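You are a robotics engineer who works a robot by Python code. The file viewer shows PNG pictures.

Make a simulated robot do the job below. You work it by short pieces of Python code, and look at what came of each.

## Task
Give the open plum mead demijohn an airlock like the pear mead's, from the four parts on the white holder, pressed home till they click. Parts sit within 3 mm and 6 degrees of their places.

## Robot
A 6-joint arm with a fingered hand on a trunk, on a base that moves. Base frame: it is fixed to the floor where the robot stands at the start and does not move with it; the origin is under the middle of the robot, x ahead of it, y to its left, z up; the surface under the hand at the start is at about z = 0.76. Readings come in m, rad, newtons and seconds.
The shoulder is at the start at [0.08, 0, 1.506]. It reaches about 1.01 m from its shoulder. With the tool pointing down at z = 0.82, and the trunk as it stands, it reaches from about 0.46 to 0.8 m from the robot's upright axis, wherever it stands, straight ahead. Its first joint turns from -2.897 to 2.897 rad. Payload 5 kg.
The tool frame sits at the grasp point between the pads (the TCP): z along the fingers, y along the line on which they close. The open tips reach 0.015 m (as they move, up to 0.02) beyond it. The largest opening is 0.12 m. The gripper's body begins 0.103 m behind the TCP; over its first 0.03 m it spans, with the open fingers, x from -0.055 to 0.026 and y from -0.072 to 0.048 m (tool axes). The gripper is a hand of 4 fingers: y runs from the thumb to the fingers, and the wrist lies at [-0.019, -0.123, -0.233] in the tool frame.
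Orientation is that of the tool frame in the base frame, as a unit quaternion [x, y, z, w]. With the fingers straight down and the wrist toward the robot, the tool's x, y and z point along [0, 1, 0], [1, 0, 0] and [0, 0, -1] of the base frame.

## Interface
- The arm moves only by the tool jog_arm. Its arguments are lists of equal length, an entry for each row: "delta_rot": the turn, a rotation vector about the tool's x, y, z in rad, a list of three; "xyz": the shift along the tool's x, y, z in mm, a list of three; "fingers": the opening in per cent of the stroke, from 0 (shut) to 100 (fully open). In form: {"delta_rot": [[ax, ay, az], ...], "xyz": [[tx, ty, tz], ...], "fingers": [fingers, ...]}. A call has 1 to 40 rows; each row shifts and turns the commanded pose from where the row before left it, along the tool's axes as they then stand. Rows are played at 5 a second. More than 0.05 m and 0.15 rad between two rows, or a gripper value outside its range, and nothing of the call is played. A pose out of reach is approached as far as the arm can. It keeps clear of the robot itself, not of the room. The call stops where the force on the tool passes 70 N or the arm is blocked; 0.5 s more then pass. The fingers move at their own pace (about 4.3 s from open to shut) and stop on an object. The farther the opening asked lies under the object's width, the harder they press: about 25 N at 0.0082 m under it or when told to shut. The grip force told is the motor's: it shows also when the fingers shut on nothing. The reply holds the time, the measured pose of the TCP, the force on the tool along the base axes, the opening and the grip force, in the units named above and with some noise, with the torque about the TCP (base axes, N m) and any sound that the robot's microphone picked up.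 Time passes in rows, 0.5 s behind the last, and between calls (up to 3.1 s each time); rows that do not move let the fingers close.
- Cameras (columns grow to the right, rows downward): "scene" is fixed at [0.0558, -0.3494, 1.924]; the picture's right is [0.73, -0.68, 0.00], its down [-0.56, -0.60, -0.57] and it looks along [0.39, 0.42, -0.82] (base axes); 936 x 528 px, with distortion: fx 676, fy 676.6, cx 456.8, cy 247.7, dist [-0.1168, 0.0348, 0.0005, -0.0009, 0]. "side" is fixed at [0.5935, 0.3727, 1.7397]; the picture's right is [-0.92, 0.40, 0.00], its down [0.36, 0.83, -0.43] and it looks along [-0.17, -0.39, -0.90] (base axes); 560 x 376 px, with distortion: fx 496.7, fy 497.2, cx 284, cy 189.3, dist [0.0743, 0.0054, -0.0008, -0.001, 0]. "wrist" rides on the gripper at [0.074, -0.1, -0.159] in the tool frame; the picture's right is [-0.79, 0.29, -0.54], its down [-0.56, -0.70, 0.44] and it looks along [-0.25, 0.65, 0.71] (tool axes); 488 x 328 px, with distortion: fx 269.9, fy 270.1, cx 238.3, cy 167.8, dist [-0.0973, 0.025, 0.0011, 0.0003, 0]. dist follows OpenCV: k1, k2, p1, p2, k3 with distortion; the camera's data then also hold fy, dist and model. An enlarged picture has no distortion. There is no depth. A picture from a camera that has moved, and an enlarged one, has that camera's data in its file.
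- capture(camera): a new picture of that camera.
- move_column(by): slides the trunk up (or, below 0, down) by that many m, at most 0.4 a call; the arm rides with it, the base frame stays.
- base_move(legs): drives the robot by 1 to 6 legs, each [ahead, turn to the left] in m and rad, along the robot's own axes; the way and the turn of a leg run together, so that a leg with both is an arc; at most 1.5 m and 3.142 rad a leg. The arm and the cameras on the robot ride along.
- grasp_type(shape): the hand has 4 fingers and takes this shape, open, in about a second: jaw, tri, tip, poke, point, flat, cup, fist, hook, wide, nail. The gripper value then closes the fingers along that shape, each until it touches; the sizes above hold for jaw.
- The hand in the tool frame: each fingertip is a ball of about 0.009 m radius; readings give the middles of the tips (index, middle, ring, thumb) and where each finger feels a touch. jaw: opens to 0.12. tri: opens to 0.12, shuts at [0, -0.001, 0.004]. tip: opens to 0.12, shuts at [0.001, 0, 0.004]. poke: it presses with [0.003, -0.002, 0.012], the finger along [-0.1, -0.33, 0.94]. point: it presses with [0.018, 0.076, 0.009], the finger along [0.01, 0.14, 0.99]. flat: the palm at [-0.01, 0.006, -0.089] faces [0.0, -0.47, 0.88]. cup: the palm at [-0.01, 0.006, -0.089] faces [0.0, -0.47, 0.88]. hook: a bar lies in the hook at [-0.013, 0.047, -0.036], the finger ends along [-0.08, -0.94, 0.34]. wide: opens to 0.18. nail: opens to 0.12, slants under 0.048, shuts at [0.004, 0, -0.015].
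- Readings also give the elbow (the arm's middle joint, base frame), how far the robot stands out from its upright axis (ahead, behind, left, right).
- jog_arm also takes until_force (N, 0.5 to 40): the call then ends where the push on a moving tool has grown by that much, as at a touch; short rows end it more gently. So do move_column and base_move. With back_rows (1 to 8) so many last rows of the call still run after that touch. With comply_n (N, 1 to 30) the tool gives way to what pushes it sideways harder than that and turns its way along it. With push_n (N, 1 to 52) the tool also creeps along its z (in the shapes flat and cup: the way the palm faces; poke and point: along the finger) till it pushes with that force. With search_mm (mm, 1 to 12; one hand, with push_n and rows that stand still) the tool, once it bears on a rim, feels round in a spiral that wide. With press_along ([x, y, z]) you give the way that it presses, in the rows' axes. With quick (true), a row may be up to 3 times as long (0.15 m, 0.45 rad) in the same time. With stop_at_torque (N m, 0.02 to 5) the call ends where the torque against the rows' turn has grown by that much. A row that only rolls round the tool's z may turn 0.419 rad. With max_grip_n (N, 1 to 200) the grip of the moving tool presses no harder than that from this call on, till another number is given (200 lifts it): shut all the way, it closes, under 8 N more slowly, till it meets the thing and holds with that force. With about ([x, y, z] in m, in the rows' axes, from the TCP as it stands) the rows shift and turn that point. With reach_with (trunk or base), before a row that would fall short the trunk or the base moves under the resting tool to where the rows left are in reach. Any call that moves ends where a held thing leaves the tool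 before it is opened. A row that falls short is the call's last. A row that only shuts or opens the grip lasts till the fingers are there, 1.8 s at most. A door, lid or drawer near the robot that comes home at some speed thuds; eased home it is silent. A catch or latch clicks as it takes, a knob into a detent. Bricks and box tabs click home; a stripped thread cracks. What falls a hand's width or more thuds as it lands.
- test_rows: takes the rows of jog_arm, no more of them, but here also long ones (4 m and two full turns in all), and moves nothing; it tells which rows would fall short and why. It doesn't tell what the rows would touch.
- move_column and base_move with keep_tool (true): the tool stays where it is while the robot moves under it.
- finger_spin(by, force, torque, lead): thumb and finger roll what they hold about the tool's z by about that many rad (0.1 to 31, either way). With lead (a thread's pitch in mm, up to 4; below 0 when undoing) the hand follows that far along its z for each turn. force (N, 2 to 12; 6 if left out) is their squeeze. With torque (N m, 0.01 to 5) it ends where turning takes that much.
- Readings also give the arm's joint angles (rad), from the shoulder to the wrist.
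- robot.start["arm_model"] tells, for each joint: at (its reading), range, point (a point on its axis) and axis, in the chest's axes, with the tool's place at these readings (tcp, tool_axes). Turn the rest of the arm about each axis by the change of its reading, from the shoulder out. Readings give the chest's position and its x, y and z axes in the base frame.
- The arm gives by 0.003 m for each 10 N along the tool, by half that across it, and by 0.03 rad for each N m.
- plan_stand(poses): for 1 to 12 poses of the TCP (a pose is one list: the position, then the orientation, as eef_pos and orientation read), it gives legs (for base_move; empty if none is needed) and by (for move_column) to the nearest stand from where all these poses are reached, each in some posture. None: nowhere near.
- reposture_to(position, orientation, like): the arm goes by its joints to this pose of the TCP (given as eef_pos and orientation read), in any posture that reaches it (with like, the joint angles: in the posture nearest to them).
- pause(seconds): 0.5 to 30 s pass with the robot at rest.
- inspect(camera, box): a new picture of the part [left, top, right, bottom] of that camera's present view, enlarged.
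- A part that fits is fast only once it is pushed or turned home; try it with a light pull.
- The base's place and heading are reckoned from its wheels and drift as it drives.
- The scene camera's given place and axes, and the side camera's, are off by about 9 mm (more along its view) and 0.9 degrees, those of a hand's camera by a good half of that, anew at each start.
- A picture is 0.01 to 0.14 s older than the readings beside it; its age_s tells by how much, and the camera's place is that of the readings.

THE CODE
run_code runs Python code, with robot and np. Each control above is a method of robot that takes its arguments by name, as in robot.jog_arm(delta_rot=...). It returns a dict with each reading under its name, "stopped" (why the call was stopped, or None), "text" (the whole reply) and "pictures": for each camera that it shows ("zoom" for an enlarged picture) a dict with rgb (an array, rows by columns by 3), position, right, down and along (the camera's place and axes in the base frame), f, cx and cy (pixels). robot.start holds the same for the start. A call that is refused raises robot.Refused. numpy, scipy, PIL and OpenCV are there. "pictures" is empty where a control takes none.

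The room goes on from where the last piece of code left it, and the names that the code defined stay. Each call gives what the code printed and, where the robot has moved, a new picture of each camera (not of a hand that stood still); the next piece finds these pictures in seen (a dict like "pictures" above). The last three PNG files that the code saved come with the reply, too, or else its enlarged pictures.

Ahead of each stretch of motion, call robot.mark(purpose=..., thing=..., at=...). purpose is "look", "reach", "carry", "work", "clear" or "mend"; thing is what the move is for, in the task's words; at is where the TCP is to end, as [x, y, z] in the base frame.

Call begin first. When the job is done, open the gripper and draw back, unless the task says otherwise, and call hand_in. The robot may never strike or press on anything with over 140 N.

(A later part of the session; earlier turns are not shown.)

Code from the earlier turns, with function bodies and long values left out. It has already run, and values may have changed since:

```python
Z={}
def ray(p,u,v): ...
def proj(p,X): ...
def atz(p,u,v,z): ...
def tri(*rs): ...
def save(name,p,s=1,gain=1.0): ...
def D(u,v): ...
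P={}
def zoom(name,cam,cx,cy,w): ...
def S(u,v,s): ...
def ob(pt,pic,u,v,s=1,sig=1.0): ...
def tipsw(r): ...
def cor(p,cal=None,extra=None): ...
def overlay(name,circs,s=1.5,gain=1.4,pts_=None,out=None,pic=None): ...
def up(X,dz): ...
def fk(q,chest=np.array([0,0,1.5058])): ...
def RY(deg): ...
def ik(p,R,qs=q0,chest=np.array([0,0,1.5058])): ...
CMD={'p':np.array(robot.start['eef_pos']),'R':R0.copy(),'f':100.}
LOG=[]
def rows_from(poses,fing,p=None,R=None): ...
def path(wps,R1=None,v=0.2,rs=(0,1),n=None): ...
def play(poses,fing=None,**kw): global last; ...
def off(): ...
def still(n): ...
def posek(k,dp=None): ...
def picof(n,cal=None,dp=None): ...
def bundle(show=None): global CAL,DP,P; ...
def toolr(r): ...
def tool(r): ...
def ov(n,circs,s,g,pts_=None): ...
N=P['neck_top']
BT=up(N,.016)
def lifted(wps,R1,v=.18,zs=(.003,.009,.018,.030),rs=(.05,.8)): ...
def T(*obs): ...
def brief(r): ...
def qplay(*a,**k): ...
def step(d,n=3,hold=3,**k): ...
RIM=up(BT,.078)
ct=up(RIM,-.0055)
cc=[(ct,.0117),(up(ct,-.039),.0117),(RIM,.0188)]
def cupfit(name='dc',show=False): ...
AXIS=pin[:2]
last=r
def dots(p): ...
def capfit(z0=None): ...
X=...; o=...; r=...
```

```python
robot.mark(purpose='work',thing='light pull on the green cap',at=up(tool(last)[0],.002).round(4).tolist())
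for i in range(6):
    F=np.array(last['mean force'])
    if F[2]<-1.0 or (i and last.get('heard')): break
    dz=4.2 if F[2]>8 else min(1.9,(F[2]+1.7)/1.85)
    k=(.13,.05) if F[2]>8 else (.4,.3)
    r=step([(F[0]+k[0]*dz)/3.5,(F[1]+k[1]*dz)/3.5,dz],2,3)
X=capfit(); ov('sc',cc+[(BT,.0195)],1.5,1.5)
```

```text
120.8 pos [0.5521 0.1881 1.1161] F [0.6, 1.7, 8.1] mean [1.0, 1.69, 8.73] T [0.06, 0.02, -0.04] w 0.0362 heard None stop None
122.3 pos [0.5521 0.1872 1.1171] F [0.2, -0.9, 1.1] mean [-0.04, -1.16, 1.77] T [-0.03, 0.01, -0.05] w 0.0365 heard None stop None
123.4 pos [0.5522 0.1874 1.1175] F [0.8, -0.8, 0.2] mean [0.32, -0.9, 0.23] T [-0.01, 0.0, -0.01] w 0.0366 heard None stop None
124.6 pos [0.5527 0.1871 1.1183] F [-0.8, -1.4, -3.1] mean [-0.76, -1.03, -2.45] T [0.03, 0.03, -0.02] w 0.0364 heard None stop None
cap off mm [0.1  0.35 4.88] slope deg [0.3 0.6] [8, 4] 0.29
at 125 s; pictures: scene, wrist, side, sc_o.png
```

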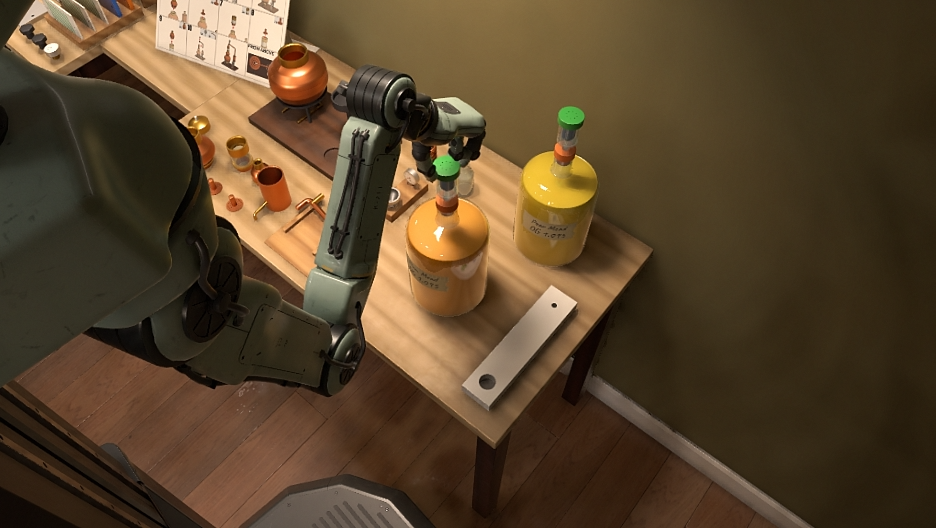

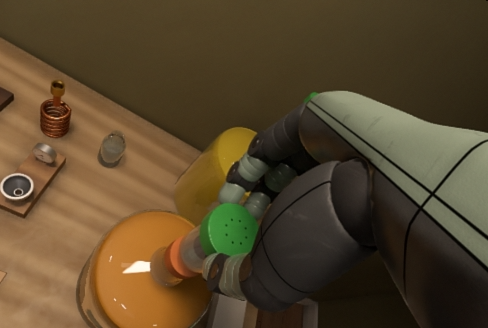

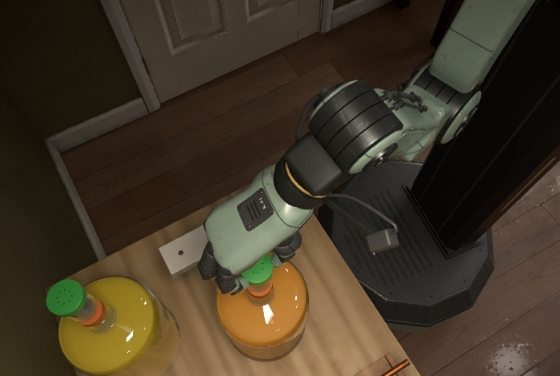

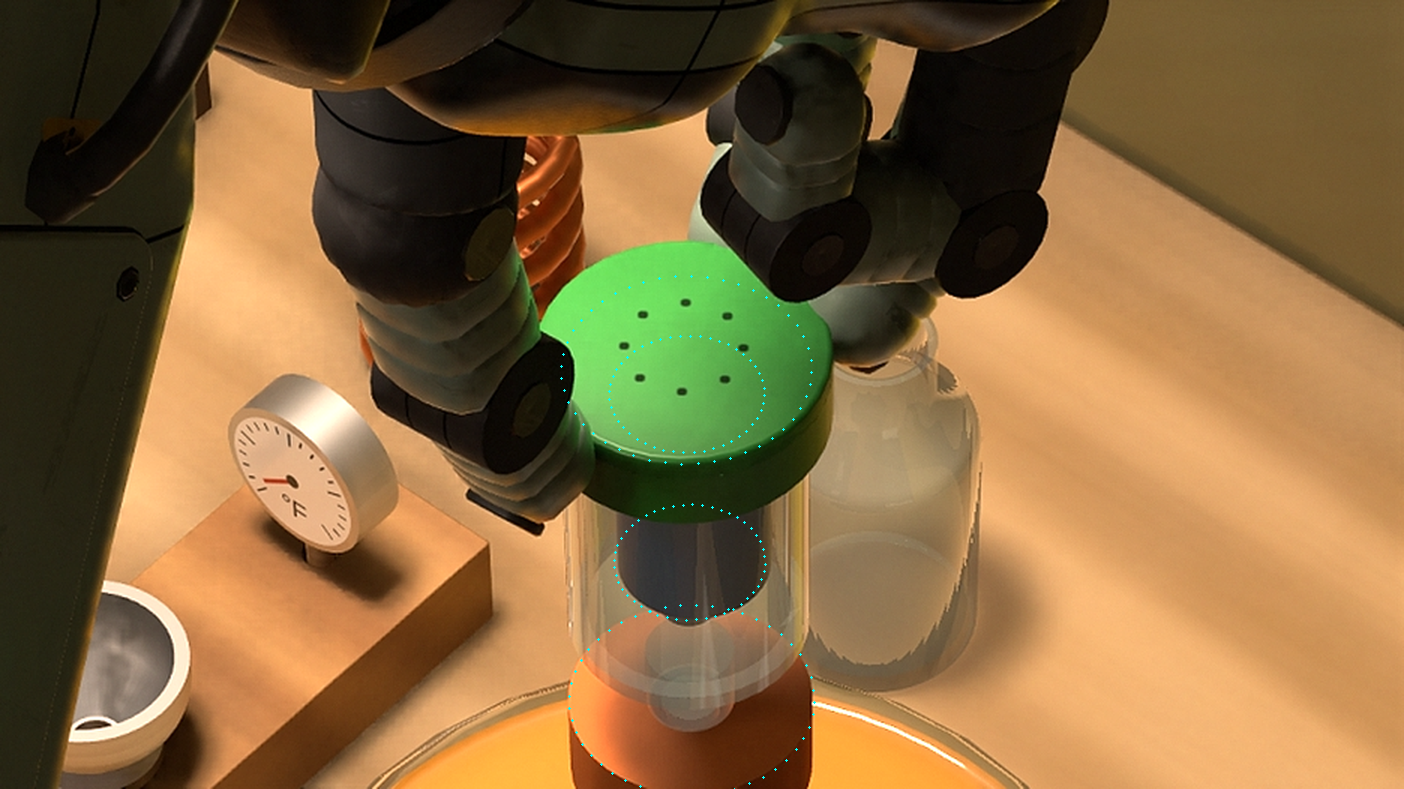

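```python
end=np.array([.50,.09,1.16])
robot.mark(purpose='clear',thing='green cap and finished airlock',at=end.tolist())
r=step([-.4,-.55,-.8],1,2,max_grip_n=9); print(r['finger_force'])
if not r.get('heard'):
    F=np.array(r['mean force'])
    r=step([F[0]/4,F[1]/4,0],1,1,max_grip_n=3); print(r['finger_force'])
if not r.get('heard'):
    r=qplay(still(1),56); print(r['finger_force'],r.get('touch'),r['fingertips'])
X=capfit()
```

```text
125.7 pos [0.552  0.1874 1.1181] F [0.4, 0.7, -2.5] mean [0.3, 0.44, -2.31] T [0.0, 0.0, 0.03] w 0.038 heard None stop None
9.5
126.6 pos [0.552  0.1874 1.1182] F [-0.1, 0.1, -2.9] mean None T [0.02, 0.0, 0.03] w 0.039 heard None stop None
3.5
128.1 pos [0.5516 0.1879 1.1191] F [-0.5, -0.5, 0.5] mean [0.0, 0.4, -0.33] T [-0.01, -0.01, 0.0] w 0.0664 heard None stop None
0.1 None [[0.0103, 0.0416, 0.0053], [-0.0107, 0.0426, 0.004], [-0.0326, -0.0083, -0.0653], [0.0001, -0.0437, 0.0022]]
cap off mm [0.03 0.18 4.85] slope deg [0.4 0.6] [8, 5] 0.3
at 128 s; pictures: scene, wrist, side, 252_zoom.png, 253_zoom.png
```

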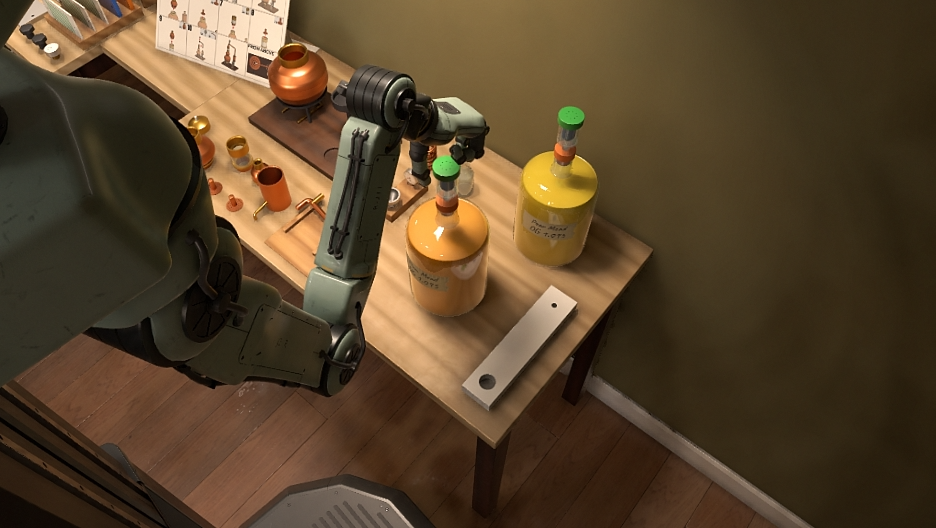

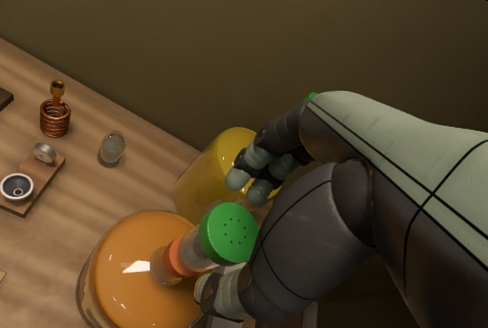

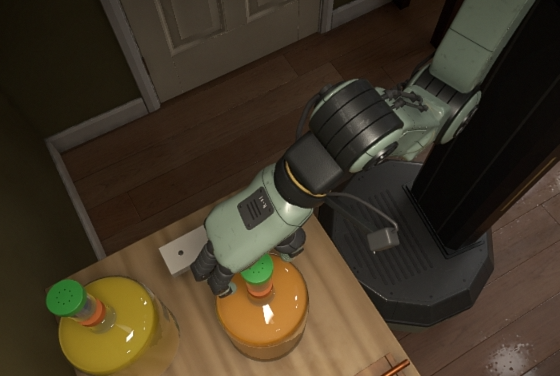

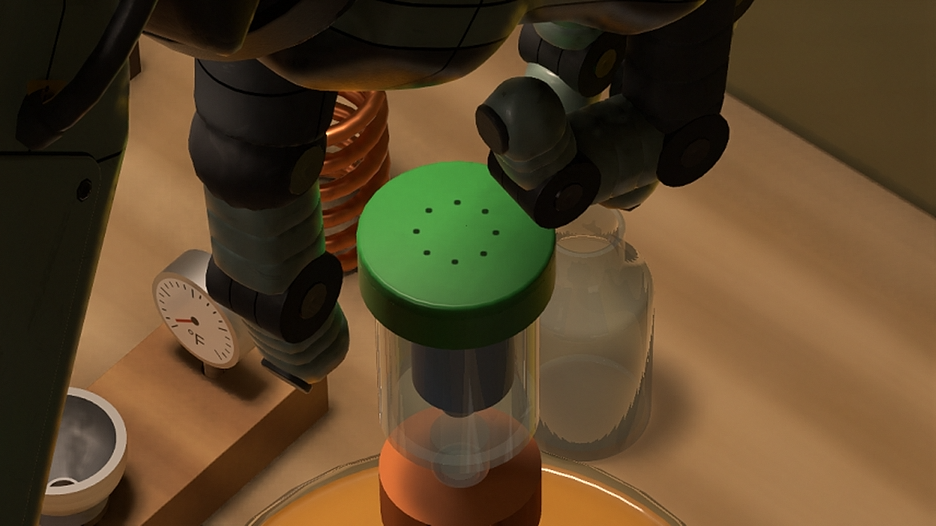

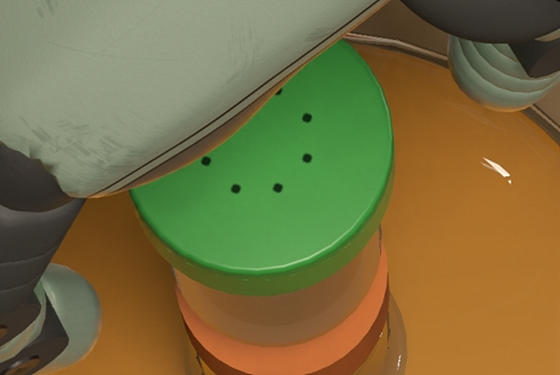

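```python
CMD['p']=tool(last)[0]; c=CMD['p'].copy(); end=np.array([.54,.36,1.16])
robot.mark(purpose='clear',thing='finished airlock on the plum mead demijohn',at=end.tolist())
pp=path([up(c,.028),c+[-.002,.04,.042],end],v=.17)
fg=np.linspace(58,100,len(pp))
t=robot.test_rows(**rows_from(pp,fg))['text'];print(t)
if t.startswith('every'): r=qplay(pp,fg)
X=capfit(RIM[2]+.005); print(X,P['m_cap'])
print([(r['time_s'],r['heard']) for r in LOG if r.get('heard')])
zoom('sf','scene',448,188,130);ov('sf',[(up(ct,-.039),.0117),(BT,.0195),(N,.0195)],1.5,1.5)
zoom('sf2','scene',505,205,420);save('sf2',Z['sf2'],1.3,1.3)
save('dc2',Z['dc2'],1.5,1.4)
```

```text
every row is in reach
fingertips at the last pose, as now bent (base frame): [[0.584, 0.37, 1.155], [0.584, 0.348, 1.156], [0.534, 0.326, 1.226], [0.498, 0.359, 1.157]]
130.6 pos [0.5392 0.3589 1.1579] F [0.5, 0.1, -0.7] mean None T [0.04, -0.01, 0.04] w 0.1118 heard None stop None
cap off mm [0.04 0.09 4.92] slope deg [0.1 0.2] [8, 8] 0.35
[0.55251317 0.18549377 1.11900353] [0.78791945 0.12519404 1.11882641]
[(18.1, 'snap'), (35.1, 'snap, pop'), (36.9, 'snap'), (39.6, 'pop'), (42.6, 'snap'), (119.7, 'snap')]
at 131 s; pictures: scene, wrist, side, sf_o.png, sf2.png, dc2.png
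```

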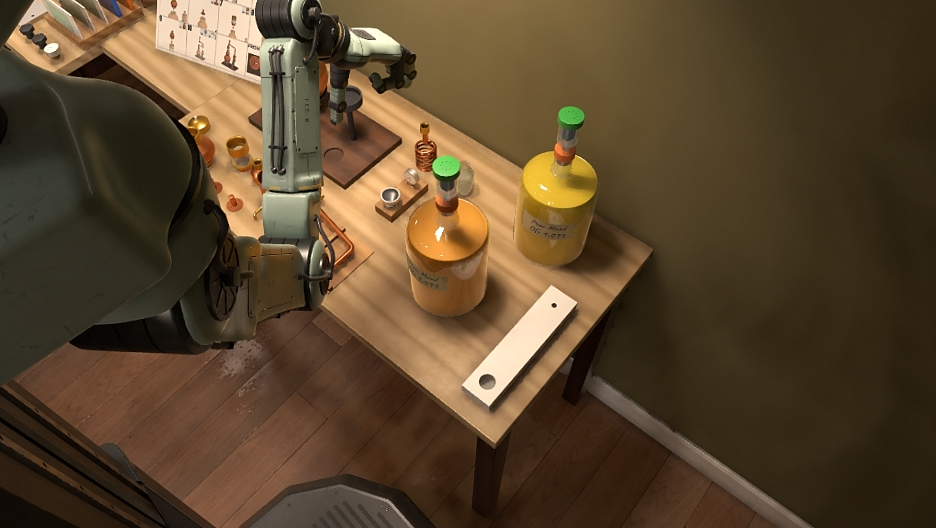

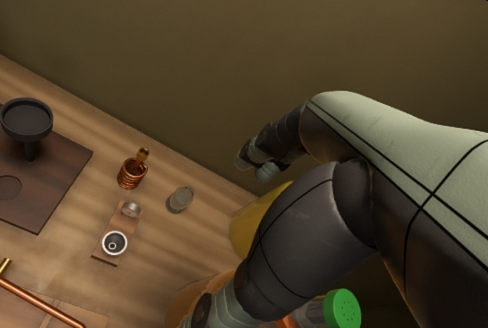

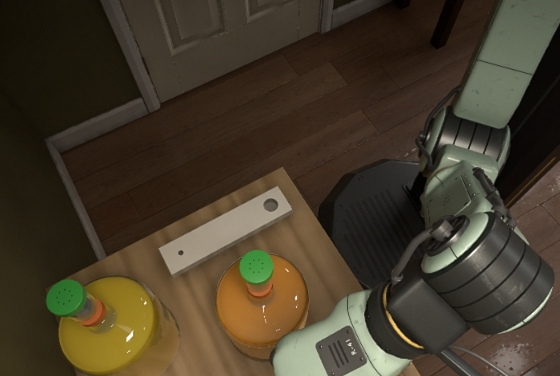

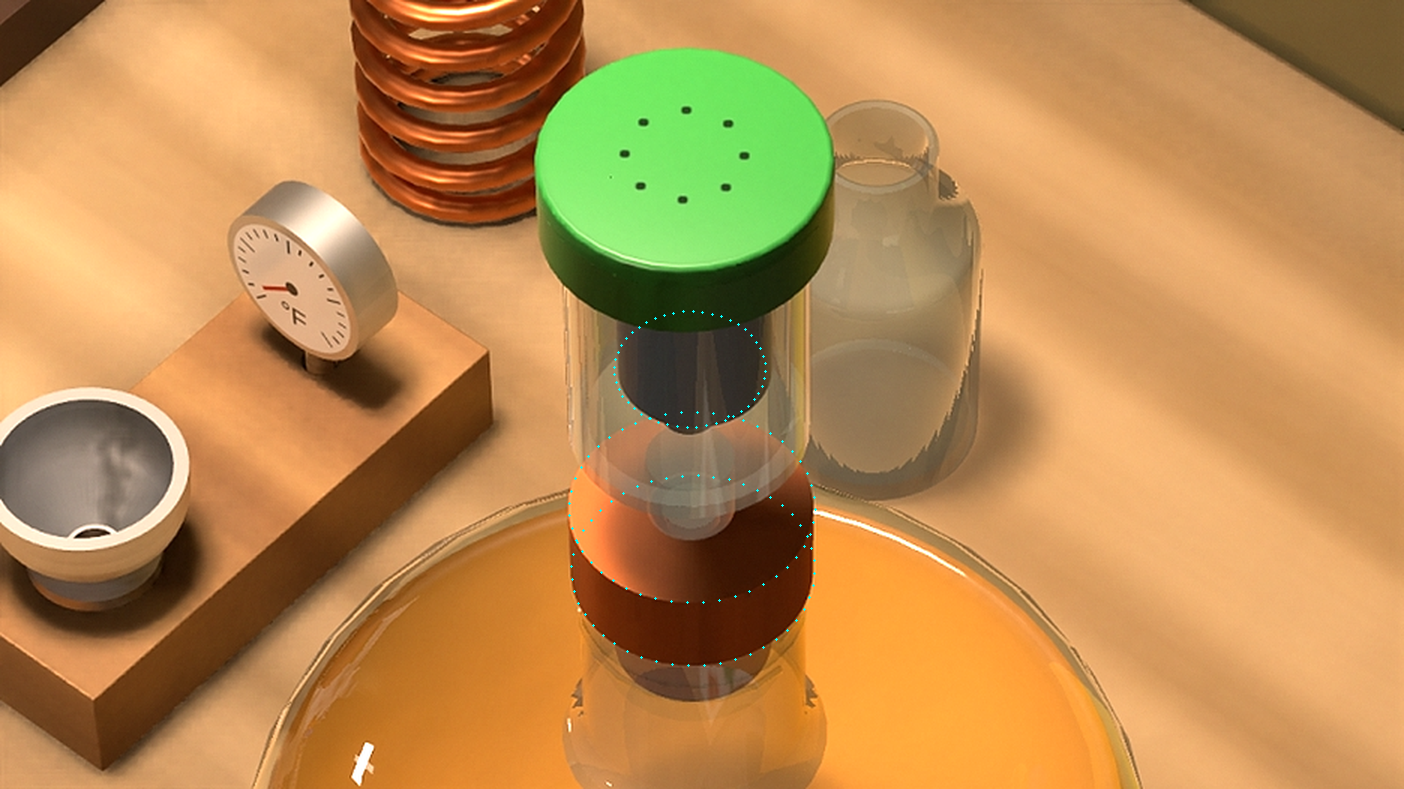

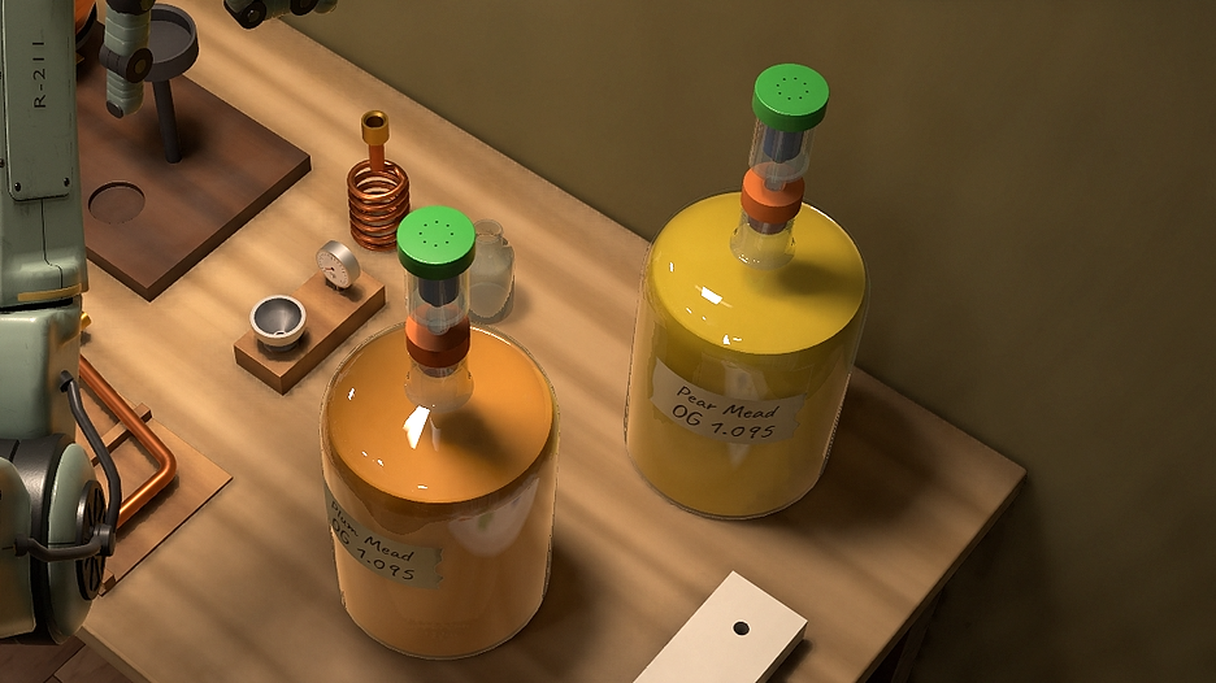

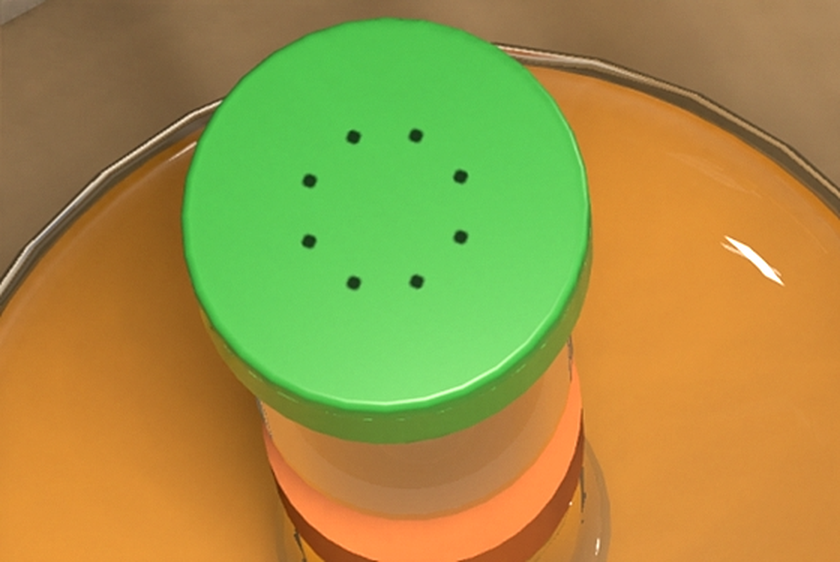

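Request:
hand_in()

```text
Handed in.
```

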